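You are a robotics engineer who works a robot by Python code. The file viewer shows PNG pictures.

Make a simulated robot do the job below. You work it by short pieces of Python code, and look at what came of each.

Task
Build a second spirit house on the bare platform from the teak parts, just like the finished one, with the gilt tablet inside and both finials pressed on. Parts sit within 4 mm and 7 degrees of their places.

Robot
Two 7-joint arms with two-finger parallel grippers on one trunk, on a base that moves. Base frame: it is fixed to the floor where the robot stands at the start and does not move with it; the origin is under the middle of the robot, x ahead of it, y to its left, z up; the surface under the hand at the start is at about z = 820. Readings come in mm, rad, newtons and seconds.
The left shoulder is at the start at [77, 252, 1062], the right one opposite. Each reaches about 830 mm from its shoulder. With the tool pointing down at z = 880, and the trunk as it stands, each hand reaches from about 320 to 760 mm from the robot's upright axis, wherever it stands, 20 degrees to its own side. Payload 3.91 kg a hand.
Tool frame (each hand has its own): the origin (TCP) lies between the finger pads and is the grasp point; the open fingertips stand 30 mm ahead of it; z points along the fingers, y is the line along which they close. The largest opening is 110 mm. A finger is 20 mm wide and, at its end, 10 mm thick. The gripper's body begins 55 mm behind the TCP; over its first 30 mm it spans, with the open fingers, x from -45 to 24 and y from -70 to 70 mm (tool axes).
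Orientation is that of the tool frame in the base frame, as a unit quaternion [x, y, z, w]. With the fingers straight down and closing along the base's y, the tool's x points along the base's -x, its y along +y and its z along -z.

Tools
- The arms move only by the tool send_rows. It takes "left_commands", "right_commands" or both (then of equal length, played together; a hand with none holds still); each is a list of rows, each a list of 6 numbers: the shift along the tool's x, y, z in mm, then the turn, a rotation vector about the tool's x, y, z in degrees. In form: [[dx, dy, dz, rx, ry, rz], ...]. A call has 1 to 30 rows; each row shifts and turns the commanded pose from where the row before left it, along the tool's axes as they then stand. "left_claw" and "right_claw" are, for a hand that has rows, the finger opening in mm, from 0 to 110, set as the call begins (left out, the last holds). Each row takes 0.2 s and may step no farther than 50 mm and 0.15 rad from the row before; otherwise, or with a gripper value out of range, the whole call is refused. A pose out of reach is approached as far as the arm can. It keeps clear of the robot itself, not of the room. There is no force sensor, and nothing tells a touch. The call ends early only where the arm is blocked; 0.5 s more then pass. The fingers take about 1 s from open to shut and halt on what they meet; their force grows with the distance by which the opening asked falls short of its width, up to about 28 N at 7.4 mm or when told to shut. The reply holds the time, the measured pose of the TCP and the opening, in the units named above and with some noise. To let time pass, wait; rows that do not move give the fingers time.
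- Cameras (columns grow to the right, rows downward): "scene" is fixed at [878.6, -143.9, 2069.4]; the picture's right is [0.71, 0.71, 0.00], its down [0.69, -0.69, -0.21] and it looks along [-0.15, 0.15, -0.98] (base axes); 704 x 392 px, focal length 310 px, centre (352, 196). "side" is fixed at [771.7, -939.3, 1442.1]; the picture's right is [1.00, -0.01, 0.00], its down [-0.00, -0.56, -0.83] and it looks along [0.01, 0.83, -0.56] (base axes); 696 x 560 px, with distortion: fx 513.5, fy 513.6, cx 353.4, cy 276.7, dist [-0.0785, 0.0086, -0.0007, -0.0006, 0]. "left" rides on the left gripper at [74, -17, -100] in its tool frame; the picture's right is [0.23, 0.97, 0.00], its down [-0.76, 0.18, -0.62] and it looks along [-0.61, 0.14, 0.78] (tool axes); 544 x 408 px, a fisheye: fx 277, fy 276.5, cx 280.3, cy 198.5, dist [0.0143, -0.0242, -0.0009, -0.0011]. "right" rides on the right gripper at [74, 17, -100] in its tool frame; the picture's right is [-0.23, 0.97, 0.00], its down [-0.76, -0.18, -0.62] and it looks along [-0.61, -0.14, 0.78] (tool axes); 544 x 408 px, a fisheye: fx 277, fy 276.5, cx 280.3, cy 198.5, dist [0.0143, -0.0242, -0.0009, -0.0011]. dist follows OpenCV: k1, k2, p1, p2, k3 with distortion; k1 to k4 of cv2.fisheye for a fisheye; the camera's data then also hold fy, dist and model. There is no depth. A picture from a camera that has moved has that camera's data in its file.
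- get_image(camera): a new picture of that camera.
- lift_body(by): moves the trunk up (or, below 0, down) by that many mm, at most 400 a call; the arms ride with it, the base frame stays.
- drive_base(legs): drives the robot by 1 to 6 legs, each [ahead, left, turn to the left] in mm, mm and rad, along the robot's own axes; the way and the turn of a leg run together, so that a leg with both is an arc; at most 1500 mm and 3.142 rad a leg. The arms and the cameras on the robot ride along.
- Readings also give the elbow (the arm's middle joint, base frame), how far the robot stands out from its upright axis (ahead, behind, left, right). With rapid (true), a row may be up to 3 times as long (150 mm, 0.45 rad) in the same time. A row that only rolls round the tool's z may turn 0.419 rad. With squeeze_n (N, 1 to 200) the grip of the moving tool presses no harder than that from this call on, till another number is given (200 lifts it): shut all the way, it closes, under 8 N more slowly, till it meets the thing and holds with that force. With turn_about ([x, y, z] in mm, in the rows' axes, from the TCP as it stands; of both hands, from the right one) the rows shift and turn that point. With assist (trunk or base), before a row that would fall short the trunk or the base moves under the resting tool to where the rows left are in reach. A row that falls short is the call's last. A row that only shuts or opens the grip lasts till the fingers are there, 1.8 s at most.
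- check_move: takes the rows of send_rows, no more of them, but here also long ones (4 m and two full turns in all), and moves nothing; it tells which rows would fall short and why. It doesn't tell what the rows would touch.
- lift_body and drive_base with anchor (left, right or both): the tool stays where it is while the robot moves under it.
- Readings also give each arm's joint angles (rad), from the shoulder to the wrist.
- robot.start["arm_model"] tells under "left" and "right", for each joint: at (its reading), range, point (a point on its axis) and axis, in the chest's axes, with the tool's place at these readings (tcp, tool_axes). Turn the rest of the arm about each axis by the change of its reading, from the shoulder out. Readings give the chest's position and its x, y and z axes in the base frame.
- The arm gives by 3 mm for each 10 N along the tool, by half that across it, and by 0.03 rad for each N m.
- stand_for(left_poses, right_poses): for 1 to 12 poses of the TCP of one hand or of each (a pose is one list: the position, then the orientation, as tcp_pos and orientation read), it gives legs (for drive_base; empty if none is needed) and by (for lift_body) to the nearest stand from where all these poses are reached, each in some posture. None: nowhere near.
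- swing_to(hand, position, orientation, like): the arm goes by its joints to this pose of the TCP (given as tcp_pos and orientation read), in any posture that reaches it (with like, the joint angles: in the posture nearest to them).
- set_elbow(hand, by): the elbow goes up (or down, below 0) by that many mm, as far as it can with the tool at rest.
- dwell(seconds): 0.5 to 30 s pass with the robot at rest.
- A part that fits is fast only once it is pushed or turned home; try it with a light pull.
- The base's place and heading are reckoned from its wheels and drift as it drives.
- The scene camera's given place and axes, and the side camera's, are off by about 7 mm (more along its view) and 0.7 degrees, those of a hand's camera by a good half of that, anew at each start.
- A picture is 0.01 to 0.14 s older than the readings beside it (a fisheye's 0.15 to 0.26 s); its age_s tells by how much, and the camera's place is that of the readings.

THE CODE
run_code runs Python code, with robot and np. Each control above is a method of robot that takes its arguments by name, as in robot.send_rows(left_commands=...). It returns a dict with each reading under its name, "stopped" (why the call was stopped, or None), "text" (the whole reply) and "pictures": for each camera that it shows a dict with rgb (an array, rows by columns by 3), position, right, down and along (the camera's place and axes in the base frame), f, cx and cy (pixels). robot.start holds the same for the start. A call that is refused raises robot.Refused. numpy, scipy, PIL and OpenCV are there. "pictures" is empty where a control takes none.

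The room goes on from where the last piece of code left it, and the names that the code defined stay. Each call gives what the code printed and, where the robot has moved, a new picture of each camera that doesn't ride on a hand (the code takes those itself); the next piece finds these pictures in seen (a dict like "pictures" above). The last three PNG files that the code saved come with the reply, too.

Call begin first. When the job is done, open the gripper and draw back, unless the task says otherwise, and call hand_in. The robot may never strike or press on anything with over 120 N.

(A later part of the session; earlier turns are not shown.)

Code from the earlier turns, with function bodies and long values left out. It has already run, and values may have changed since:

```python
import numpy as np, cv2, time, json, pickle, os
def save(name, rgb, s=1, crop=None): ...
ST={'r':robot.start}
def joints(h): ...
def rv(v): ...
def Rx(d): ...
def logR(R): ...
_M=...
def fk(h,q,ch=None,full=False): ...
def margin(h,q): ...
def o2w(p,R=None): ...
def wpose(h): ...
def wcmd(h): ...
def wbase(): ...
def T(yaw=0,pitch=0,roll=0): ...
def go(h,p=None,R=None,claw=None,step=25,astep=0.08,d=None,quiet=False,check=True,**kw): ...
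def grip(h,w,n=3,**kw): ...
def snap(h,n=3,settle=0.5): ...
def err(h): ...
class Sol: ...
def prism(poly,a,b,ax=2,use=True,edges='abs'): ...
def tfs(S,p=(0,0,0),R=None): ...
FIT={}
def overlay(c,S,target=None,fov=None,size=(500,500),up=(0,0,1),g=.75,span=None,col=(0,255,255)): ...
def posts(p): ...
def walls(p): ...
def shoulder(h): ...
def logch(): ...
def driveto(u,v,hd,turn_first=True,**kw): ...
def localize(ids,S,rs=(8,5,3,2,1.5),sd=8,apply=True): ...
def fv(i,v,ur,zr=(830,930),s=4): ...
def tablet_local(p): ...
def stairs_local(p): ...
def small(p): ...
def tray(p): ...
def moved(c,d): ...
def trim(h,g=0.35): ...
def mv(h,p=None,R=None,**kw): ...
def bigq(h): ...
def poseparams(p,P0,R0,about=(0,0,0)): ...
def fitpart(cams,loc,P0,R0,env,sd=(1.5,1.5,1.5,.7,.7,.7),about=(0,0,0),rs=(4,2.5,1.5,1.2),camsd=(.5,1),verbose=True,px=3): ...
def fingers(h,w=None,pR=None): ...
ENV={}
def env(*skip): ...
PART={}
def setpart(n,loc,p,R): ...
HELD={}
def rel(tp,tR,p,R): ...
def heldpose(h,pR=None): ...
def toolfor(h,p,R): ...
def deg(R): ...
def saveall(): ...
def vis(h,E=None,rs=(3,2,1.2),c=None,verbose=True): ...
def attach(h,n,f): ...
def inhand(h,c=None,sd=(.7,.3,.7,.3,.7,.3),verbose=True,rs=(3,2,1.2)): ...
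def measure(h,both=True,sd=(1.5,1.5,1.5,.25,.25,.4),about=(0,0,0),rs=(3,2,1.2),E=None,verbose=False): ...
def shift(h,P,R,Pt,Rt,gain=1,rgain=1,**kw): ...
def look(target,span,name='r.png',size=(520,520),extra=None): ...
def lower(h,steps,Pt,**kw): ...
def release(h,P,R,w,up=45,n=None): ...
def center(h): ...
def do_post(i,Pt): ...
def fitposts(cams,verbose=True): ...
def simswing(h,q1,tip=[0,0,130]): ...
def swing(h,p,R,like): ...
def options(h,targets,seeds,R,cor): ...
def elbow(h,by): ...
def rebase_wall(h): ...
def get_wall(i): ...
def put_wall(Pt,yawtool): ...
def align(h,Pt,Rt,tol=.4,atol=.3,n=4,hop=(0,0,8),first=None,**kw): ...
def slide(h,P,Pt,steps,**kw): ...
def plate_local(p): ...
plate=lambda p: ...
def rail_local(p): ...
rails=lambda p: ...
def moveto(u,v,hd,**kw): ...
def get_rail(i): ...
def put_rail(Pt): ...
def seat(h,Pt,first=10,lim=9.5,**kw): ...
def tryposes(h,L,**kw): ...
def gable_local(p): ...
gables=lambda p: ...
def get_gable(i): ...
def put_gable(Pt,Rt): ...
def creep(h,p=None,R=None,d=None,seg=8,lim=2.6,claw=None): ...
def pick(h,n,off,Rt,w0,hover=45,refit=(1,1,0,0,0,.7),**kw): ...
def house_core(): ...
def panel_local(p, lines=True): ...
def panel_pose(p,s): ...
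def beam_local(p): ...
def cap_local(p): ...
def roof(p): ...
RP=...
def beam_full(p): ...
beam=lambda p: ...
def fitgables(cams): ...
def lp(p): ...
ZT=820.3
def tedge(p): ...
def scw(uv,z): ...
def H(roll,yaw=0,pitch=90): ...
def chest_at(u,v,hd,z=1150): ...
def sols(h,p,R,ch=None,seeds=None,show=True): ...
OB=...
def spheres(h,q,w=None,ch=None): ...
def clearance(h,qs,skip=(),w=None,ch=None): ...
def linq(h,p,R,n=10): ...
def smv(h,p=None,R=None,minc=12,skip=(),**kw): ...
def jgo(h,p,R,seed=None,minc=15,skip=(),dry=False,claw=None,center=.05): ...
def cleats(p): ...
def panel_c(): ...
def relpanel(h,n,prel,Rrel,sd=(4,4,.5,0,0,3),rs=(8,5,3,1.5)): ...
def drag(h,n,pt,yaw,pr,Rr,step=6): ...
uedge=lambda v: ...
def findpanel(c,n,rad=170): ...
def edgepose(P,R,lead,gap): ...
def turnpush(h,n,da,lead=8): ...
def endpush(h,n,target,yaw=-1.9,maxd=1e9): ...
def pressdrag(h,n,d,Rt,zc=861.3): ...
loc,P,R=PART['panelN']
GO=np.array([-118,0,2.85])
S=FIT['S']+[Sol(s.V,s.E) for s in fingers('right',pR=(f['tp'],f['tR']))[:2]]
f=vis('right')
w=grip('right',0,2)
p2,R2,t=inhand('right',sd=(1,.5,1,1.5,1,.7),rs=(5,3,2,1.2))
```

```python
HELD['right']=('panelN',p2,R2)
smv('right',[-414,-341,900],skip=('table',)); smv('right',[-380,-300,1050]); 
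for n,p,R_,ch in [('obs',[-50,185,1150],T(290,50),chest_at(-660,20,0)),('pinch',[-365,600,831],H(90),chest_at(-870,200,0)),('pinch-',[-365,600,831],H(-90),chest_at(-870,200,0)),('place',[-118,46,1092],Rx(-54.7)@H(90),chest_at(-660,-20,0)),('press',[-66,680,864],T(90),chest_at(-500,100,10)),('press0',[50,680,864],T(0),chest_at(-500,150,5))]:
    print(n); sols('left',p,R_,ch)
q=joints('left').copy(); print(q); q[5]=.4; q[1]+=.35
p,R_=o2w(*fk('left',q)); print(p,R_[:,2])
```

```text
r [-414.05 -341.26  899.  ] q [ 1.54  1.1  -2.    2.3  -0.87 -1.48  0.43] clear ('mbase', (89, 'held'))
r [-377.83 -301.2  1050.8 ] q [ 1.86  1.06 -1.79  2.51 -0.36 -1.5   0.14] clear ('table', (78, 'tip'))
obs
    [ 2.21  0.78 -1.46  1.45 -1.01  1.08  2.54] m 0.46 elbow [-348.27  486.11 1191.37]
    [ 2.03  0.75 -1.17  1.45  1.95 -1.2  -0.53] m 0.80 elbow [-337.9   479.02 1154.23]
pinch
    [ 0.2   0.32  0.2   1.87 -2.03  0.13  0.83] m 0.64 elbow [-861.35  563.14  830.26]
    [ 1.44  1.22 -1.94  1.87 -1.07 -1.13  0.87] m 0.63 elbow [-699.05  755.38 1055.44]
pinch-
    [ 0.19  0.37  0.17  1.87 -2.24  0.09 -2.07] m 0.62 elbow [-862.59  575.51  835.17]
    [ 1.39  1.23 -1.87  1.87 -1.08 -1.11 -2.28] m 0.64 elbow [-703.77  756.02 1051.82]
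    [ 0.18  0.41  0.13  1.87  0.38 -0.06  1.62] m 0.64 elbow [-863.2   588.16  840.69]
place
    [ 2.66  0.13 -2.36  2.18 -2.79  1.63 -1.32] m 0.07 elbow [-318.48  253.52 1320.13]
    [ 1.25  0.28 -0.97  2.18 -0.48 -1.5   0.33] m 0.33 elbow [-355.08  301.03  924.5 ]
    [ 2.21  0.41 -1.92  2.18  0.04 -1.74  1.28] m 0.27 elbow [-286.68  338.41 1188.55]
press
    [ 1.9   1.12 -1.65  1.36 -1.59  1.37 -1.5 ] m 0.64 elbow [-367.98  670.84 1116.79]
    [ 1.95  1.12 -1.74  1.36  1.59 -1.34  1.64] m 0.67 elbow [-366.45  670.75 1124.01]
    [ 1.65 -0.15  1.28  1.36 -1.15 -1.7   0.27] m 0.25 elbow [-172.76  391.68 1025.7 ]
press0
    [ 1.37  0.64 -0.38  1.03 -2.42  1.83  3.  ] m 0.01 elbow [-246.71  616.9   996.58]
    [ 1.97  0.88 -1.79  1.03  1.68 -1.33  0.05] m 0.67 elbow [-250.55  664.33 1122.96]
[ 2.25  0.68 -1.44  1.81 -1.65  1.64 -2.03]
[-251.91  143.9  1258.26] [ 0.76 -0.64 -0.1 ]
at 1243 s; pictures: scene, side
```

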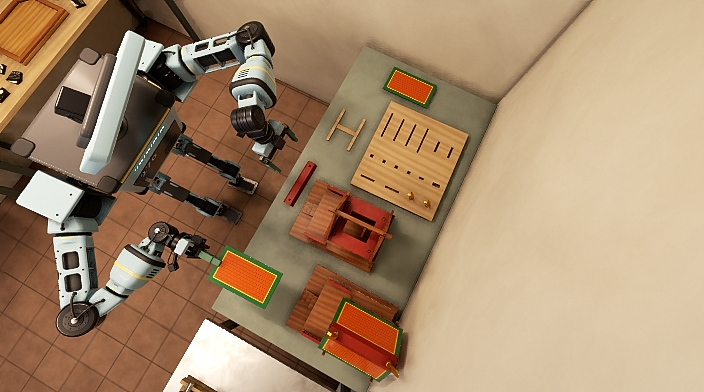

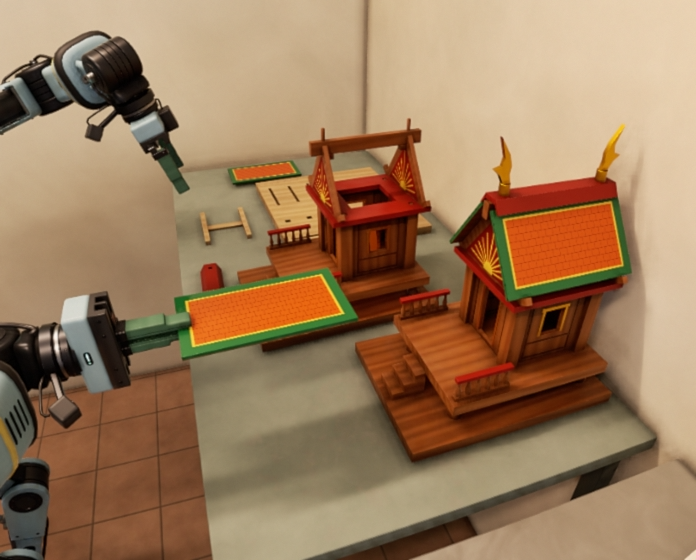

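```python
import inspect
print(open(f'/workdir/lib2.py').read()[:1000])
print(OB)
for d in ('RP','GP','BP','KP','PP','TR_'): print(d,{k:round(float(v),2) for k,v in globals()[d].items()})
for k,v in PART.items(): print(k,v[1],deg(v[2]))
print(list(ENV))
print(HELD)
print(wbase(),joints('left'),joints('right'),wpose('left'),wpose('right'))
print(_M['left']['rng'],_M['right']['rng'])
```

```text
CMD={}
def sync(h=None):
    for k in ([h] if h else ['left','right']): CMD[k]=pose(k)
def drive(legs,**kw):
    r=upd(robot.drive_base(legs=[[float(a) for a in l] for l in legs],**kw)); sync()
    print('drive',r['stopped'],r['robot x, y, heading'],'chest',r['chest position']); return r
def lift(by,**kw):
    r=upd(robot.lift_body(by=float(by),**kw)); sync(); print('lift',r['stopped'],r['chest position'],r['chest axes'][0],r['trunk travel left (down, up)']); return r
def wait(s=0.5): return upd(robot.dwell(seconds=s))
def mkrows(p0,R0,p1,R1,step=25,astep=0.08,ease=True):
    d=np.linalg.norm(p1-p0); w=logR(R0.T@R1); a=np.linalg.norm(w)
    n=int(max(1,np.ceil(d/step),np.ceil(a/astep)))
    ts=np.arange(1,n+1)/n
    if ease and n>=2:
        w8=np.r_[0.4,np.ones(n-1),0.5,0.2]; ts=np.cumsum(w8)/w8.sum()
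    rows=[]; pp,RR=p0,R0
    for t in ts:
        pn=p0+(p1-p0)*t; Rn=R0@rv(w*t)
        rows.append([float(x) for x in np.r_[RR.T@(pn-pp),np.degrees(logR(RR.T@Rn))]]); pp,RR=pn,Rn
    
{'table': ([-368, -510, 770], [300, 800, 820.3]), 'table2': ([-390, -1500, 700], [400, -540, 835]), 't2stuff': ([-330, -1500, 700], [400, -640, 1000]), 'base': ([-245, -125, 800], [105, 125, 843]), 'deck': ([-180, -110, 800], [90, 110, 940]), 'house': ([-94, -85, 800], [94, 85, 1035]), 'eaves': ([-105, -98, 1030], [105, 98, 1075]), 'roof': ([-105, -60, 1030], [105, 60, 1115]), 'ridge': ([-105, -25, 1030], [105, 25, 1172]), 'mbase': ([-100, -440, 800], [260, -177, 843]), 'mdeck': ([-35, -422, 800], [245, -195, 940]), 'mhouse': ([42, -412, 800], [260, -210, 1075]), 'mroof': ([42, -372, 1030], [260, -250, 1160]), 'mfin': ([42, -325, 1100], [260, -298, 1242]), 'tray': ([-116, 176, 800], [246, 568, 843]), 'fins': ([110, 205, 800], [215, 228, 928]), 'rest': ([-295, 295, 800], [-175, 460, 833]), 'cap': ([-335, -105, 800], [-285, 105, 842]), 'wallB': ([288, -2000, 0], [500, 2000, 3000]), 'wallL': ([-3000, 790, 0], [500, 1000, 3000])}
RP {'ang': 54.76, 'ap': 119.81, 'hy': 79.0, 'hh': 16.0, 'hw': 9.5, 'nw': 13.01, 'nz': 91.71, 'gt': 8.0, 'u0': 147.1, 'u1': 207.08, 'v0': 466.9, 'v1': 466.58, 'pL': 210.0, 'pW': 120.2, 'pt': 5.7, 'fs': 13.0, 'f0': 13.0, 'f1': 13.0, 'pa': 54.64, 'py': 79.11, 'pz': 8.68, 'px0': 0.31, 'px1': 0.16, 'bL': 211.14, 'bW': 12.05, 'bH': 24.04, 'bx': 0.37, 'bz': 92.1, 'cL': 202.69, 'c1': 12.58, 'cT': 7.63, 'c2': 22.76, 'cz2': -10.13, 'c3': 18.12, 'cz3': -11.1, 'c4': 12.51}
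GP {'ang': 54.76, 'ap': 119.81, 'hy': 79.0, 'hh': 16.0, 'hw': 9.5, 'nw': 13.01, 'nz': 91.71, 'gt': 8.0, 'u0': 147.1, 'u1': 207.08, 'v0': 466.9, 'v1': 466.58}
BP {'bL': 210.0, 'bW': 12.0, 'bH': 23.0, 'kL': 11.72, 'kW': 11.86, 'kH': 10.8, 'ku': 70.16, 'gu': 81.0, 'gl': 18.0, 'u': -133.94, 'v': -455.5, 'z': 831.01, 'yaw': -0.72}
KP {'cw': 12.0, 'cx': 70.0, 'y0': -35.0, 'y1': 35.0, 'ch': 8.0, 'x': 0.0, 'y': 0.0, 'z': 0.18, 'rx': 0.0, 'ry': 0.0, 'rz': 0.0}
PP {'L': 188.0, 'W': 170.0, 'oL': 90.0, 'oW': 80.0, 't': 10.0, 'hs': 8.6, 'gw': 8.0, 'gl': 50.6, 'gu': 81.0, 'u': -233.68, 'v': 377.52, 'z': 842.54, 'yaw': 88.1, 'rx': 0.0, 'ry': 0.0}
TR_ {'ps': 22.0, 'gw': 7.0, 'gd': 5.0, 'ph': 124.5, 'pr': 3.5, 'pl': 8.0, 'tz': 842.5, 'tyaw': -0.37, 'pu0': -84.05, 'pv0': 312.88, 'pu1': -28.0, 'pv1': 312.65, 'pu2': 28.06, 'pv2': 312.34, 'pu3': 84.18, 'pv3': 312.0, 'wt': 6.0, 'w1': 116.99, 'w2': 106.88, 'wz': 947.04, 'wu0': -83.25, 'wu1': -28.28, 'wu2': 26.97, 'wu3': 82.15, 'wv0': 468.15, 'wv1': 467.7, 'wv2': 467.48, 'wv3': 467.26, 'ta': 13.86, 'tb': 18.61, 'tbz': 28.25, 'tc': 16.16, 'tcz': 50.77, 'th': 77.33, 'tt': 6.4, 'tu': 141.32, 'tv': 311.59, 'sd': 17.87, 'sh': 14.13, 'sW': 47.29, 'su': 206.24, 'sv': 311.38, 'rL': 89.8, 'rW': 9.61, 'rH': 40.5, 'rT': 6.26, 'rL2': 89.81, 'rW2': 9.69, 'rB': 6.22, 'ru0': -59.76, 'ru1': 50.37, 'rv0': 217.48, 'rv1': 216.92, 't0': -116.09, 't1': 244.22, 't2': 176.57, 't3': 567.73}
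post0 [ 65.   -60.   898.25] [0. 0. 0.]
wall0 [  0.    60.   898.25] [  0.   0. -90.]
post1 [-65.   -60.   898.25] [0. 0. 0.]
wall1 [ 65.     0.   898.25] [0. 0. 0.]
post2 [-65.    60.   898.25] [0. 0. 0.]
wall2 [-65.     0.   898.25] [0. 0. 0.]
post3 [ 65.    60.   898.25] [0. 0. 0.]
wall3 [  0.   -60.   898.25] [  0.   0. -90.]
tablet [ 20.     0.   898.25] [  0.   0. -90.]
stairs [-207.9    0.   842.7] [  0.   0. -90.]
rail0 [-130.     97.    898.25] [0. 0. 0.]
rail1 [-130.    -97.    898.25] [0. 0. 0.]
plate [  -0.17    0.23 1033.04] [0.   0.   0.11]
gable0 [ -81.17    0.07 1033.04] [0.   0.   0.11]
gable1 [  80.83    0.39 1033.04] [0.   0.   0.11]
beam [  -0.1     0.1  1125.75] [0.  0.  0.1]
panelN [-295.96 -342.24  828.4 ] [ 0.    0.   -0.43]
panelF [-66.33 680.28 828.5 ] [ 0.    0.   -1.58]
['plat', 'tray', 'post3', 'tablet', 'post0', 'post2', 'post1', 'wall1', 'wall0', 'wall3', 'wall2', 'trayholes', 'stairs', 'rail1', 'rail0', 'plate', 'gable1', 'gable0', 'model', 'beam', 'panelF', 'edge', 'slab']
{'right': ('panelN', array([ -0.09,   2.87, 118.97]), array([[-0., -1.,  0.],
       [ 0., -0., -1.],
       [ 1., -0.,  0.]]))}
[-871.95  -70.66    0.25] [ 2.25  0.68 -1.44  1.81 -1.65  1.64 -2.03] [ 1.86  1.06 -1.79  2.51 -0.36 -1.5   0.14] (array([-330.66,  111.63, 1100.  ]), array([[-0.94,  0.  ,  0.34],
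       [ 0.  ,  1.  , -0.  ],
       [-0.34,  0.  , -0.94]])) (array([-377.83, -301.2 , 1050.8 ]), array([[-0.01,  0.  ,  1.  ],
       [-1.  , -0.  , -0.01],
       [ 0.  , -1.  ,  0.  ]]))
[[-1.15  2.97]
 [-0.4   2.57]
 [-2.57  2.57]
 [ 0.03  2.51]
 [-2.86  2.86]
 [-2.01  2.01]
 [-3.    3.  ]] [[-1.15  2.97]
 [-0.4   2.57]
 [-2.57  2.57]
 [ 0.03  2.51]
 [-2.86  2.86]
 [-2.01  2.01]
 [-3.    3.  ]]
at 1243 s; pictures: none, as the robot has not moved
```

```python
a=robot.get_image(camera='scene')['pictures']['scene']['rgb']; b=robot.get_image(camera='side')['pictures']['side']['rgb']
save('a.png',a,1.5); save('b.png',b,1.4)
l=snap('left'); r=snap('right'); save('c.png',np.hstack([l['rgb'],r['rgb']]))
print(l['id'],r['id'])
```

```text
406 407
at 1244 s; pictures: scene, side, a.png, b.png, c.png
```

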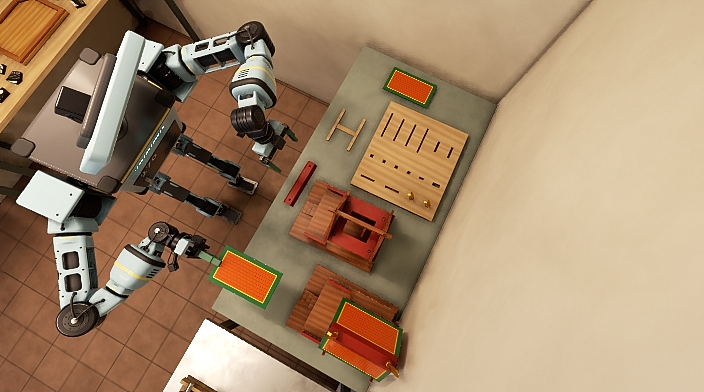

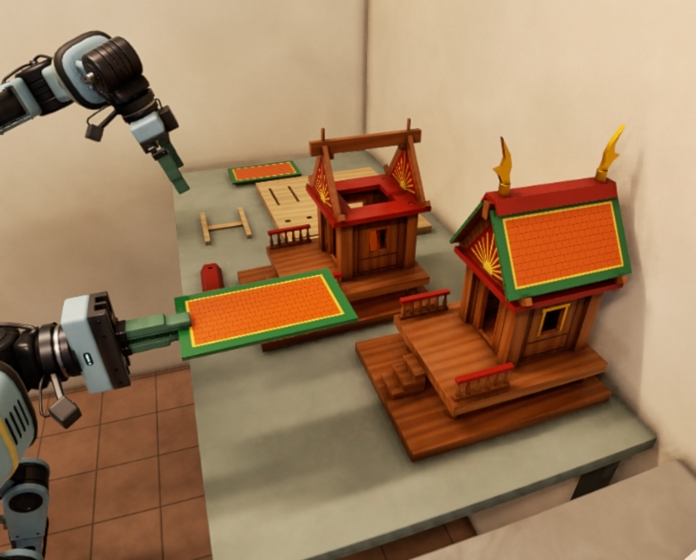

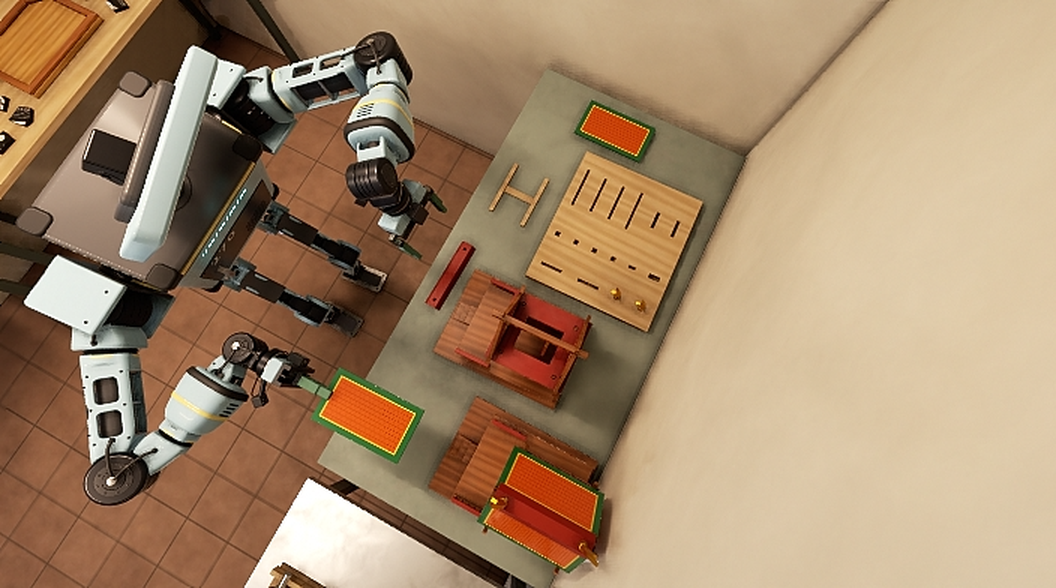

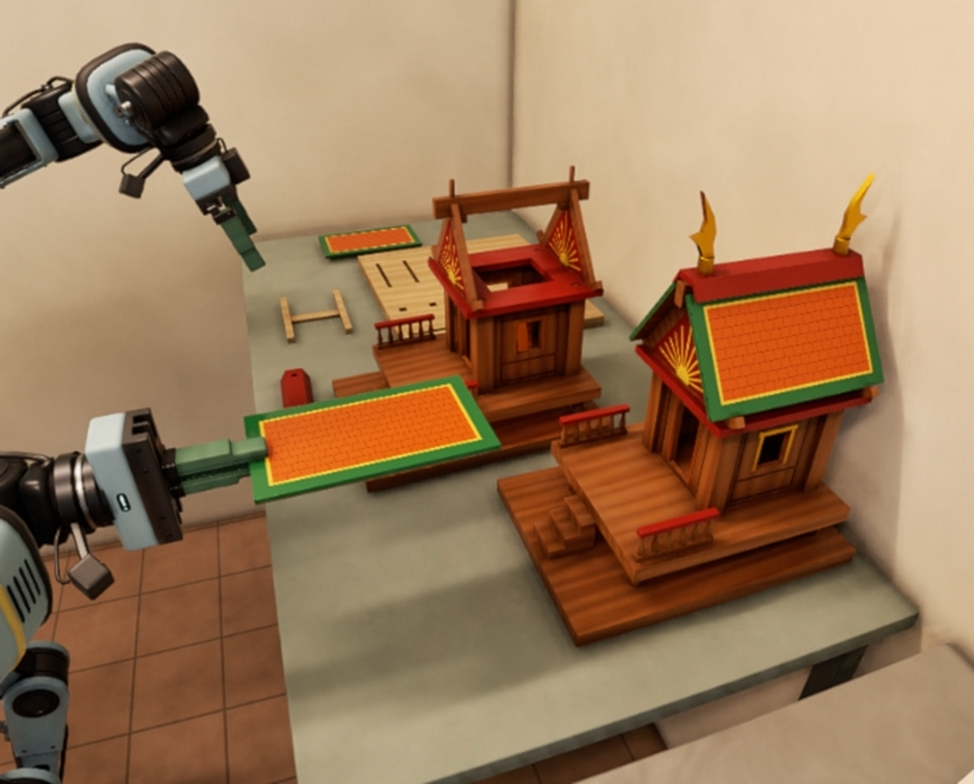

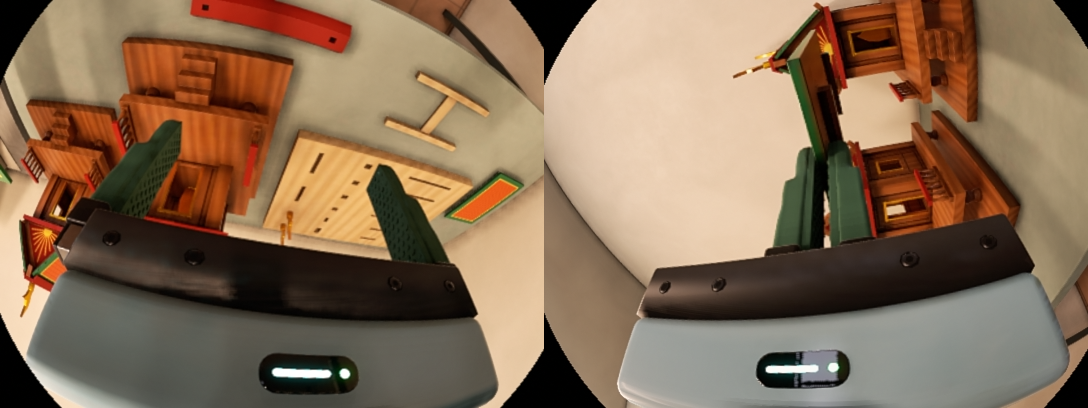

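```python
ims=[robot.get_image(camera='side')['pictures']['side']['rgb'].astype(float) for i in range(4)]
b=np.mean(ims,0)
save('a.png',b,5,(300,190,620,360))
save('c.png',r['rgb'],4,(280,0,480,240))
```

```text
at 1244 s; pictures: a.png, c.png
```

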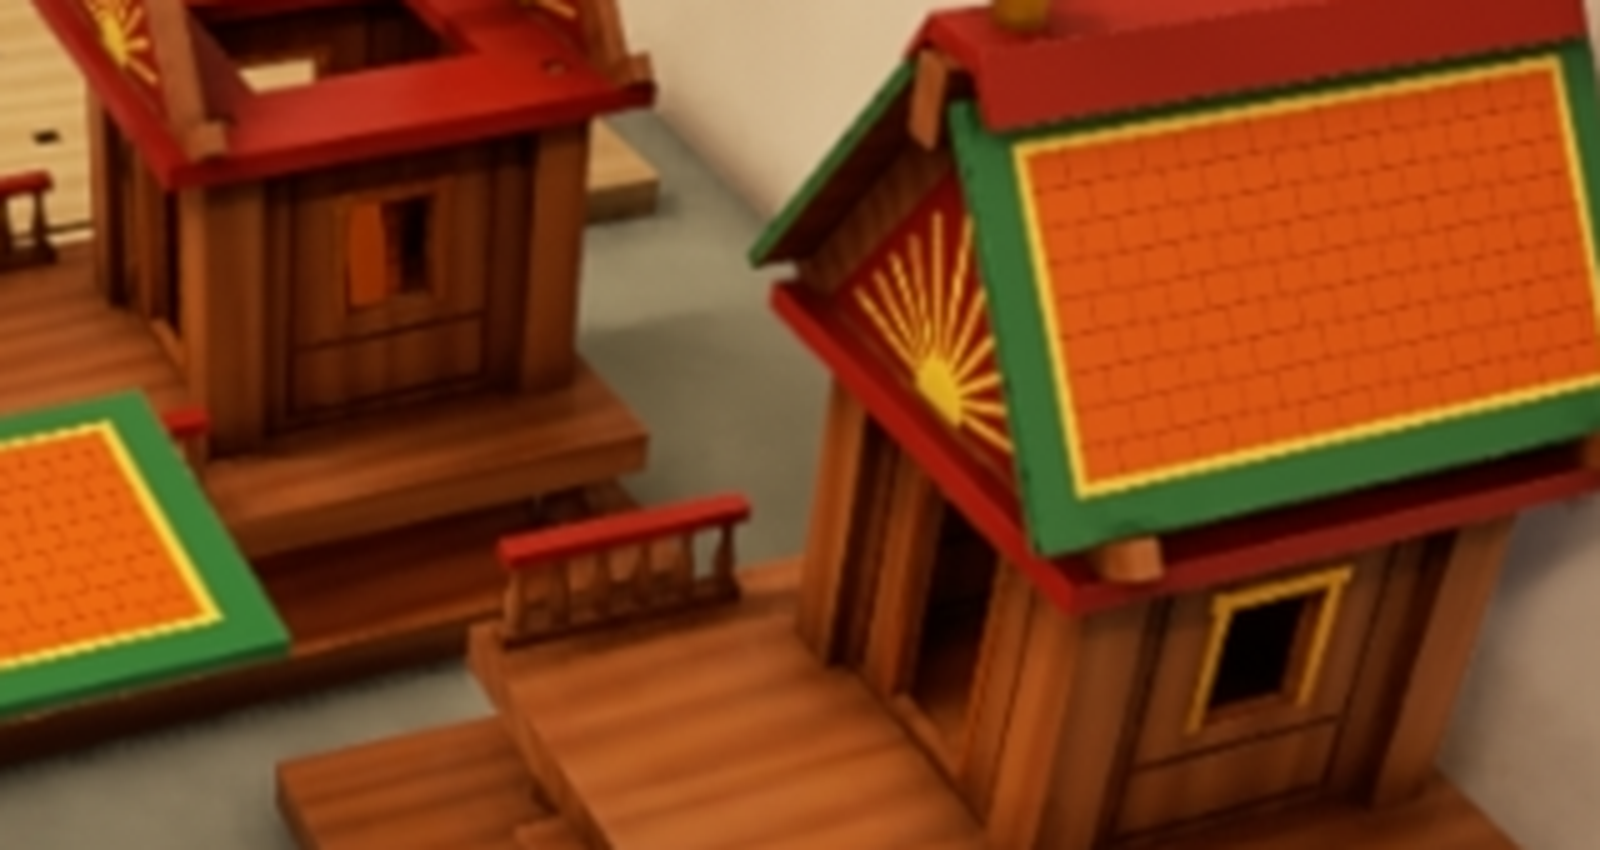

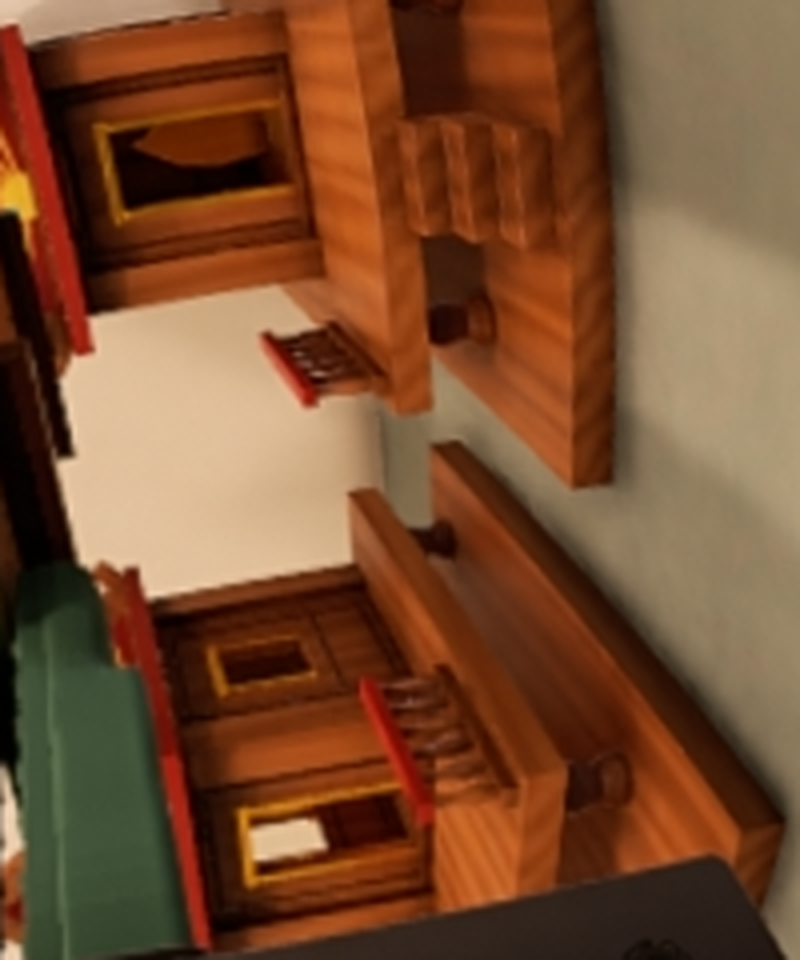

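```python
h='left'
q=joints(h).copy(); q[5]=.4; q[1]+=.35
p,R=o2w(*fk(h,q)); print(p,deg(R),R[:,2])
p2=p+[-70,60,0]
qs=linq(h,p2,R,10)
for x in qs: print(x,margin(h,x).min().round(2))
print(clearance(h,qs))
q0=qs[-1]; q1=q0.copy(); q1[4]+=np.pi; q1[5]*=-1; q1[6]+=np.pi
print(q1)
path=[q0+(q1-q0)*t for t in np.linspace(0,1,12)]
print(clearance(h,path))
for x in path: print(o2w(fk(h,x)[0]))
```

```text
[-251.88  144.   1258.2 ] [ -7.69 103.61 -65.16] [ 0.76 -0.64 -0.1 ]
[ 2.24  0.76 -1.39  1.86 -1.66  1.56 -2.03] 0.45
[ 2.23  0.83 -1.34  1.9  -1.67  1.47 -2.04] 0.54
[ 2.21  0.91 -1.3   1.94 -1.66  1.38 -2.05] 0.58
[ 2.18  0.98 -1.25  1.96 -1.66  1.27 -2.06] 0.55
[ 2.15  1.04 -1.21  1.98 -1.65  1.16 -2.08] 0.53
[ 2.12  1.1  -1.17  2.   -1.63  1.05 -2.09] 0.51
[ 2.09  1.15 -1.13  2.01 -1.61  0.92 -2.11] 0.51
[ 2.05  1.2  -1.1   2.01 -1.59  0.8  -2.13] 0.5
[ 2.01  1.24 -1.08  2.01 -1.55  0.66 -2.15] 0.5
[ 1.97  1.27 -1.05  2.   -1.51  0.53 -2.19] 0.51
[('deck', (203, 'tip')), ('roof', (204, 'tip')), ('eaves', (207, 'tip'))]
[ 1.97  1.27 -1.05  2.    1.63 -0.53  0.96]
[('wallL', (223, 'elbow')), ('eaves', (246, 'tip')), ('roof', (249, 'tip'))]
[-321.88  204.   1258.2 ]
[-338.11  185.47 1276.72]
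[-349.92  177.01 1299.66]
[-355.41  177.93 1322.71]
[-353.99  186.23 1341.74]
[-346.45  198.95 1353.34]
[-334.79  212.59 1355.41]
[-321.95  223.73 1347.42]
[-311.31  229.53 1330.54]
[-306.14  228.24 1307.45]
[-309.1   219.43 1281.97]
[-321.82  204.14 1258.43]
at 1244 s; pictures: none, as the robot has not moved
```

```python
smv('left',p2,R,minc=100)
q0=joints('left'); q1=q0.copy(); q1[4]+=np.pi; q1[5]*=-1; q1[6]+=np.pi
swing('left',p2,R,q1)
```

```text
l [-323.11  205.26 1258.5 ] q [ 1.9   1.27 -1.01  2.   -1.49  0.52 -2.21] clear ('deck', (203, 'tip'))
swing None [-323.26  204.56 1258.2 ]
l q [ 1.82  1.26 -0.93  2.01  1.61 -0.55  0.94] elbow [-689.5   490.66 1145.8 ]
at 1253 s; pictures: scene, side
```

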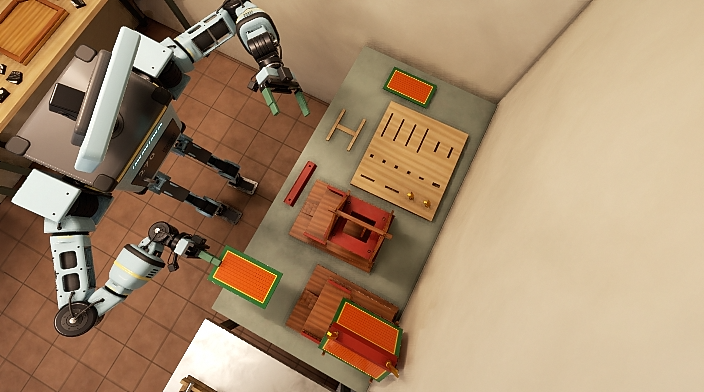

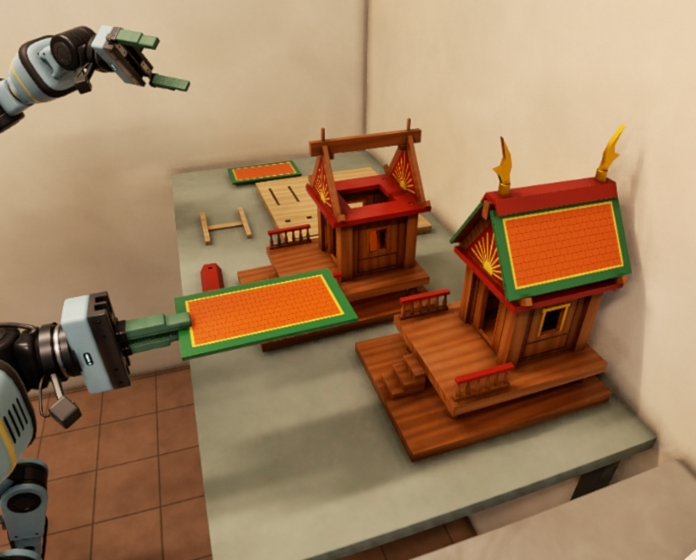

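```python
h='right'
qs=linq(h,np.array([-400,-200,1215.]),H(-90),10)
for x in qs: print(x,margin(h,x).min().round(2))
print(clearance(h,qs))
ch=chest_at(-660,20,0)
Rt=Rx(54.7)
Pe,Re=panel_pose(RP,-1); Pc=Pe+Re@[0,RP.pW/2,0]; print(Pc,deg(Re))
tp,tR=toolfor(h,Pc,Re); print(tp,tR)
sols(h,tp,tR,ch)
sols(h,np.array([-188,-109,1215.]),H(-90),ch)
```

```text
[ 2.34  0.86 -2.31  2.49 -0.26 -1.63  0.46] 0.02
[ 2.61  0.62 -2.56  2.49 -0.09 -1.69  0.74] 0.01
[ 2.68  0.55 -2.55  2.49  0.01 -1.68  0.79] 0.01
[ 2.76  0.48 -2.55  2.49  0.11 -1.66  0.84] 0.01
[ 2.85  0.41 -2.55  2.49  0.21 -1.62  0.9 ] 0.02
[ 2.94  0.35 -2.54  2.49  0.31 -1.57  0.93] 0.02
[ 2.95  0.39 -2.45  2.49  0.36 -1.57  0.85] 0.02
[ 2.96  0.42 -2.37  2.49  0.42 -1.56  0.78] 0.01
[ 2.96  0.45 -2.28  2.49  0.48 -1.57  0.71] 0.01
[ 2.96  0.48 -2.2   2.51  0.52 -1.58  0.65] 0.01
[('eaves', (111, 'held')), ('roof', (125, 'held')), ('ridge', (137, 'held'))]
[   0.31  -44.33 1090.75] [54.64  0.    0.  ]
[-118.67  -46.43 1092.63] [[-0.    0.    1.  ]
 [-0.58  0.81 -0.  ]
 [-0.81 -0.58 -0.  ]]
    [ 2.68  0.11 -2.37  2.18 -2.77  1.62 -1.3 ] m 0.09 elbow [-321.83 -248.27 1325.73]
    [ 1.25  0.28 -0.97  2.18 -0.48 -1.51  0.32] m 0.33 elbow [-354.22 -301.17  925.59]
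    [ 2.21  0.41 -1.92  2.18  0.05 -1.74  1.28] m 0.27 elbow [-286.9  -338.01 1190.48]
at 1253 s; pictures: none, as the robot has not moved
```

```python
for tg in ([-330,-200,1215.],[-320,-220,1210.]):
    qs=linq(h,np.array(tg),H(-90),8)
    for x in qs: print(x,margin(h,x).min().round(2))
    print(clearance(h,qs))
```

```text
[ 1.88  1.01 -1.77  2.5  -0.31 -1.53  0.13] 0.02
[ 1.92  0.97 -1.72  2.49 -0.22 -1.55  0.1 ] 0.02
[ 1.96  0.92 -1.68  2.47 -0.14 -1.58  0.07] 0.04
[ 2.01  0.87 -1.64  2.45 -0.06 -1.59  0.04] 0.06
[ 2.05  0.83 -1.6   2.42  0.01 -1.61  0.02] 0.09
[ 2.09  0.78 -1.56  2.38  0.08 -1.62 -0.  ] 0.13
[ 2.13  0.73 -1.53  2.34  0.14 -1.62 -0.03] 0.17
[ 2.16  0.69 -1.5   2.29  0.19 -1.62 -0.05] 0.22
[('eaves', (110, 'held')), ('roof', (119, 'held')), ('ridge', (120, 'held'))]
[ 1.88  1.02 -1.77  2.49 -0.31 -1.52  0.13] 0.02
[ 1.92  0.99 -1.73  2.48 -0.23 -1.53  0.1 ] 0.03
[ 1.97  0.95 -1.69  2.47 -0.15 -1.54  0.08] 0.05
[ 2.01  0.91 -1.65  2.44 -0.07 -1.55  0.05] 0.07
[ 2.05  0.87 -1.61  2.41  0.   -1.55  0.03] 0.1
[ 2.09  0.83 -1.58  2.38  0.07 -1.55  0.  ] 0.14
[ 2.13  0.79 -1.55  2.34  0.13 -1.55 -0.02] 0.18
[ 2.16  0.75 -1.52  2.29  0.18 -1.55 -0.04] 0.22
[('eaves', (116, 'held')), ('roof', (130, 'held')), ('ridge', (138, 'held'))]
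at 1253 s; pictures: none, as the robot has not moved
```

```python
smv('right',np.array([-330,-200,1215.]),H(-90),step=15)
print(ST['r']['right_opening'],ST['r']['chest position'])
moveto(-660,20,0)
print(wpose('left')[0],wpose('right')[0])
l=snap('left'); r=snap('right'); save('c.png',np.hstack([l['rgb'],r['rgb']])); print(l['id'],r['id'])
```

```text
r [-330.42 -200.   1214.1 ] q [ 2.16  0.69 -1.47  2.29  0.2  -1.62 -0.07] clear ('eaves', (110, 'held'))
5.0 [51.7, -386.7, 1155.0]
drive None [181.6, -244.0, 0.355] chest [218.2, -228.3, 1154.2]
base [-655.89   19.84    0.42]
[-112.93  294.8  1257.5 ] [-119.72 -109.04 1213.9 ]
408 409
at 1260 s; pictures: scene, side, c.png
```

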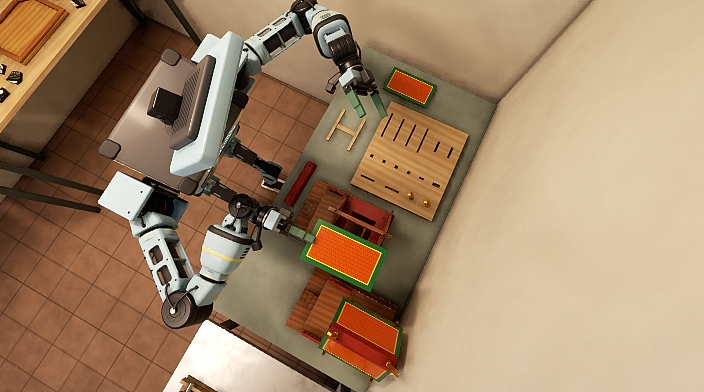

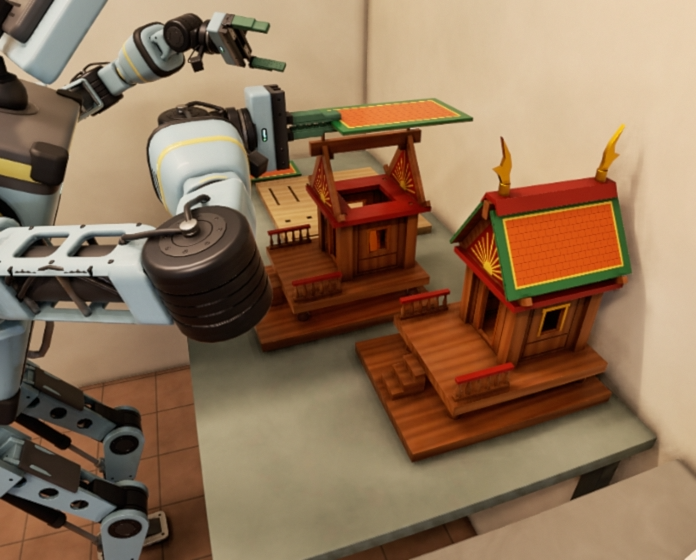

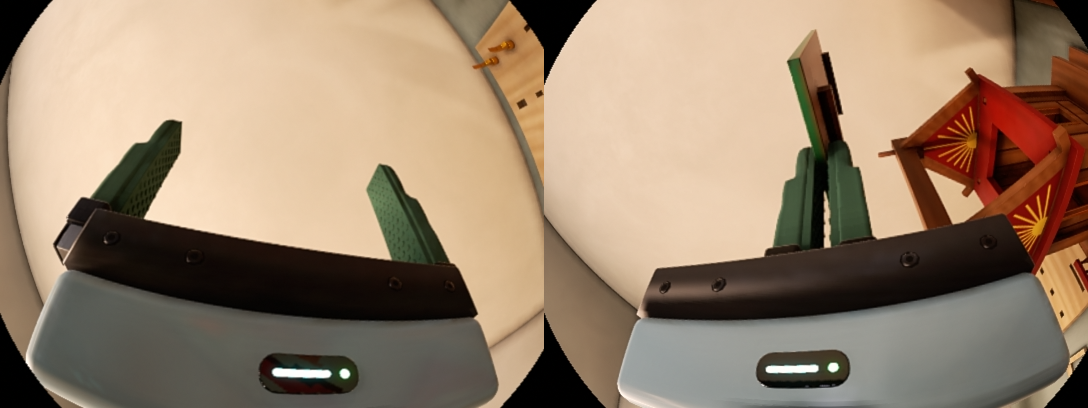

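```python
h='left'
qs=linq(h,np.array([-50,200,1165.]),T(290,50),10)
for x in qs: print(x,margin(h,x).min().round(2))
print(clearance(h,qs))
smv(h,np.array([-50,200,1165.]),T(290,50),minc=40)
l=snap('left'); r=snap('right'); print(l['id'],r['id'])
p=localize([l['id'],r['id']],env())
look([0,0,1080],330)
save('c.png',np.hstack([l['rgb'],r['rgb']]))
```

```text
[ 1.83  1.21 -0.92  1.95  1.74 -0.61  0.7 ] 0.56
[ 1.82  1.17 -0.91  1.9   1.83 -0.67  0.5 ] 0.61
[ 1.82  1.11 -0.9   1.84  1.89 -0.75  0.32] 0.67
[ 1.82  1.06 -0.9   1.79  1.93 -0.84  0.17] 0.73
[ 1.84  1.   -0.91  1.73  1.94 -0.92  0.03] 0.79
[ 1.86  0.95 -0.92  1.67  1.95 -1.01 -0.09] 0.85
[ 1.88  0.89 -0.94  1.61  1.94 -1.09 -0.2 ] 0.91
[ 1.91  0.83 -0.96  1.54  1.93 -1.17 -0.31] 0.84
[ 1.93  0.78 -0.99  1.48  1.91 -1.24 -0.42] 0.77
[ 1.96  0.72 -1.02  1.42  1.88 -1.31 -0.52] 0.7
[('eaves', (89, 'tip')), ('roof', (99, 'tip')), ('ridge', (128, 'tip'))]
l [ -49.14  197.55 1165.  ] q [ 1.95  0.71 -1.    1.42  1.87 -1.32 -0.52] clear ('eaves', (89, 'tip'))
410 411
fit n=2052 med=0.21 | u=-1.34(0.3) v=-3.09(0.3) yaw=-0.21(0.1) z=0.18(0.3)
at 1265 s; pictures: scene, side, r.png, c.png
```

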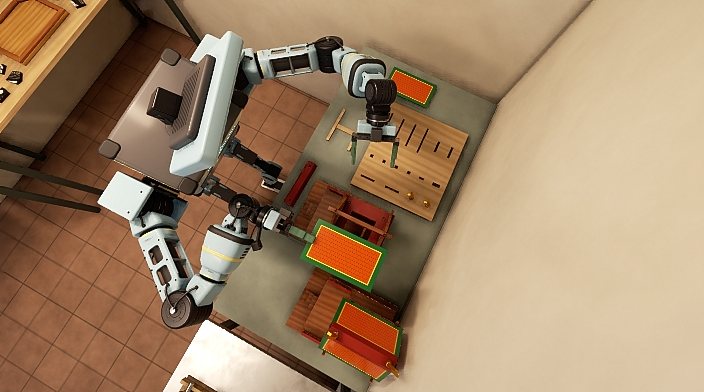

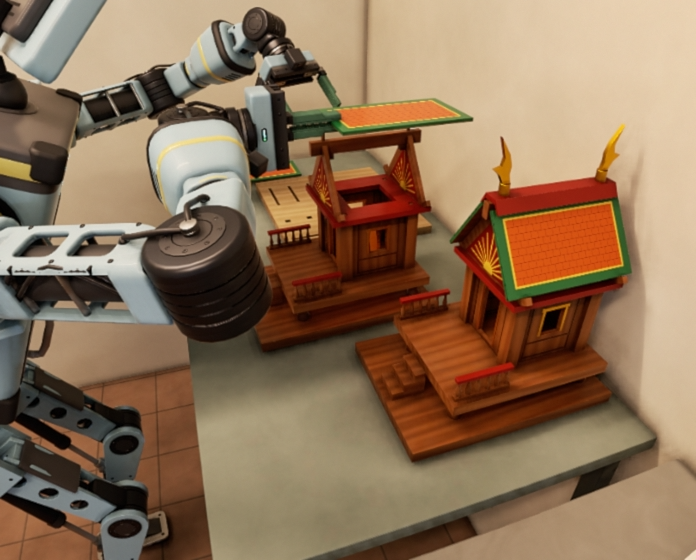

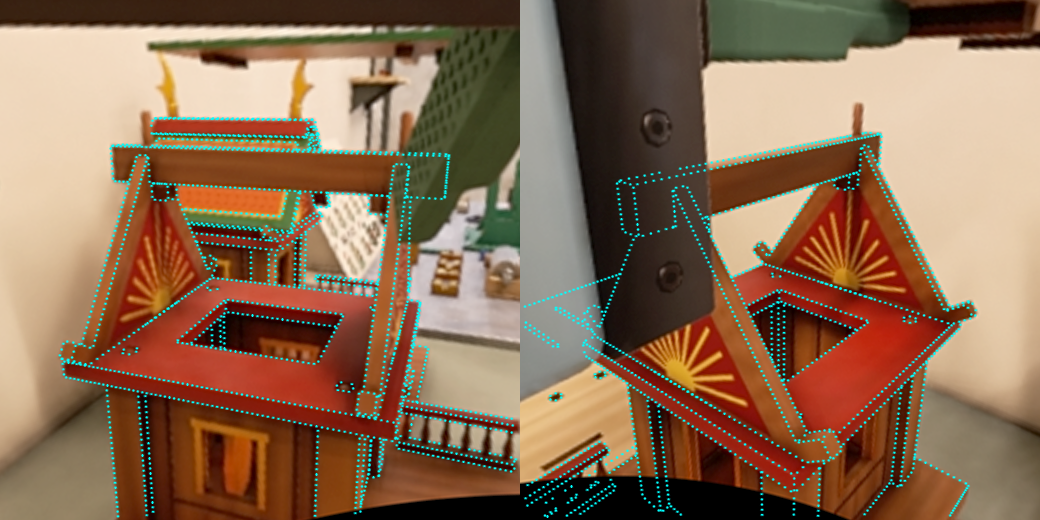

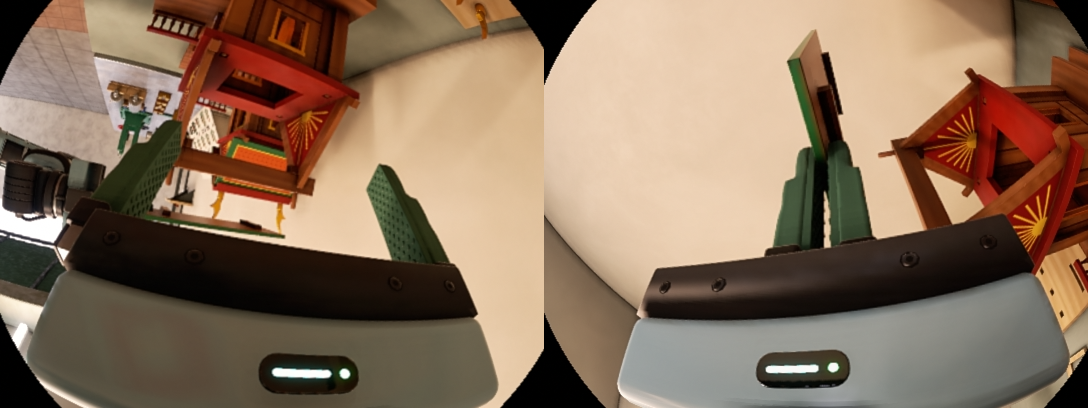

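```python
smv('left',np.array([-78,195,1150.]),T(290,50),minc=40)
h='right'; nR=Re[:,2]; sR=Re[:,1]
tp,tR=toolfor(h,Pc+55*nR+5*sR,Re)
qs=linq(h,tp,tR,8)
for x in qs: print(x,margin(h,x).min().round(2))
print(clearance(h,qs),clearance(h,qs,skip=('roof','eaves','ridge')))
# real clearance of the panel from the gable outline along the path
for x in qs:
    p_,R_=heldpose(h,o2w(*fk(h,x))); a=p_+R_@[0,60,0]; b=p_+R_@[0,-60,0]; print(a[1:],b[1:])
```

```text
l [ -79.02  194.81 1150.  ] q [ 1.89  0.78 -0.99  1.59  1.85 -1.27 -0.43] clear ('eaves', (78, 'tip'))
[ 2.11  0.68 -1.46  2.29  0.15 -1.63  0.04] 0.22
[ 2.05  0.67 -1.44  2.3   0.11 -1.65  0.14] 0.21
[ 2.    0.66 -1.43  2.3   0.07 -1.65  0.25] 0.21
[ 1.95  0.65 -1.41  2.3   0.02 -1.66  0.35] 0.21
[ 1.9   0.64 -1.39  2.3  -0.02 -1.67  0.45] 0.21
[ 1.85  0.63 -1.38  2.3  -0.06 -1.67  0.55] 0.21
[ 1.79  0.61 -1.36  2.3  -0.11 -1.66  0.65] 0.22
[ 1.74  0.6  -1.35  2.29 -0.15 -1.66  0.75] 0.22
[('roof', (13, 'tip')), ('eaves', (18, 'held')), ('ridge', (24, 'held'))] [('house', (55, 'held')), ('mhouse', (79, 'held')), ('mroof', (92, 'held'))]
[ -43.35 1207.98] [-162.4  1193.01]
[ -42.24 1204.35] [-158.7  1175.42]
[ -41.96 1200.54] [-154.19 1158.06]
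[ -42.47 1196.45] [-148.9  1141.02]
[ -43.75 1191.99] [-142.88 1124.38]
[ -45.73 1187.08] [-136.18 1108.24]
[ -48.36 1181.64] [-128.87 1092.66]
[ -51.57 1175.58] [-121.01 1077.72]
at 1266 s; pictures: scene, side
```

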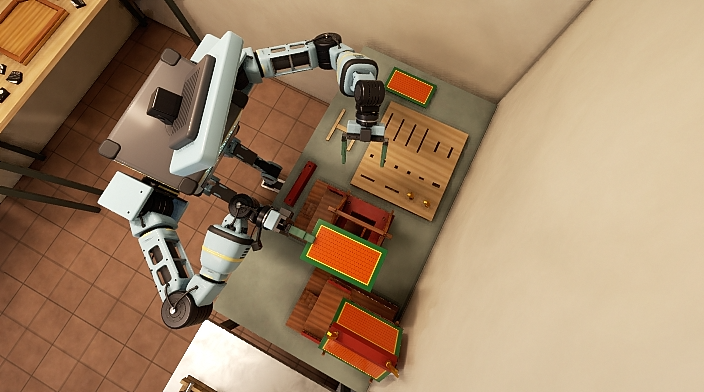

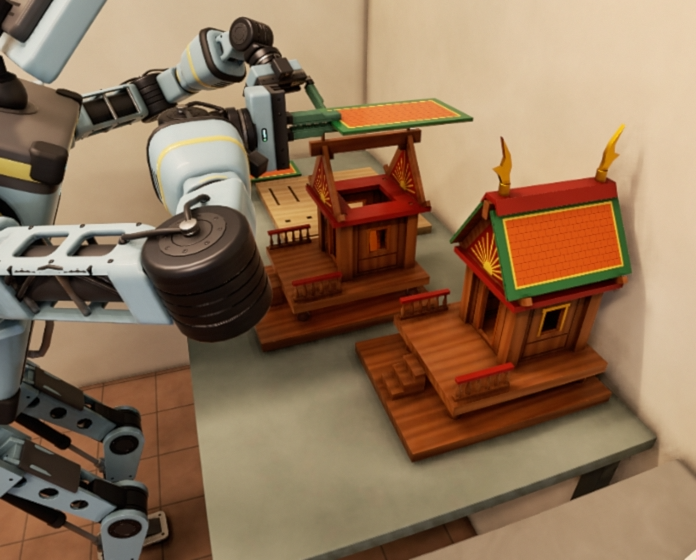

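```python
p0,R0=wcmd(h)
Rm=R0@rv(.5*logR(R0.T@tR))
mv(h,(p0+tp)/2,Rm,step=10,astep=.05)
p2,R2,t=inhand(h,sd=(2,.5,2,1,1,2)); print(p2-HELD[h][1],deg(R2@HELD[h][2].T))
assert np.abs(deg(R2@HELD[h][2].T)).max()<2.5
mv(h,tp,tR,step=10,astep=.05)
p2,R2,t=inhand(h,sd=(2,.5,2,1,1,2)); print(p2-HELD[h][1],deg(R2@HELD[h][2].T))
P,R=measure(h,sd=(2,2,2,1,1,1),verbose=True)
print(P-Pc,Re.T@(P-Pc),deg(R@Re.T)); bigq(h)
look([0,-50,1100],300,size=(650,650))
```

```text
fit n=174 med=0.21 | x=0.13(0.3) y=0.06(0.2) z=-1.11(1.2) rx=-0.13(0.1) ry=-0.14(0.2) rz=-0.15(0.2)
[-0.15  0.33 -1.11] [-0.13 -0.14 -0.15]
fit n=174 med=0.18 | x=0.09(0.3) y=-0.02(0.2) z=-0.85(1.1) rx=-0.11(0.1) ry=-0.13(0.2) rz=-0.09(0.2)
[-0.18  0.21 -0.86] [-0.11 -0.13 -0.09]
fit n=2458 med=0.22 | x=-1.91(0.4) y=-0.43(0.2) z=0.57(0.2) rx=-0.19(0.2) ry=-0.08(0.1) rz=0.07(0.1)
[ -2.32 -42.61  37.  ] [-2.32  5.52 56.16] [-0.17 -0.09  0.15]
r q [ 1.75  0.61 -1.33  2.3  -0.14 -1.66  0.74] elbow [-312.34 -392.72 1071.  ]
at 1273 s; pictures: scene, side, r.png
```

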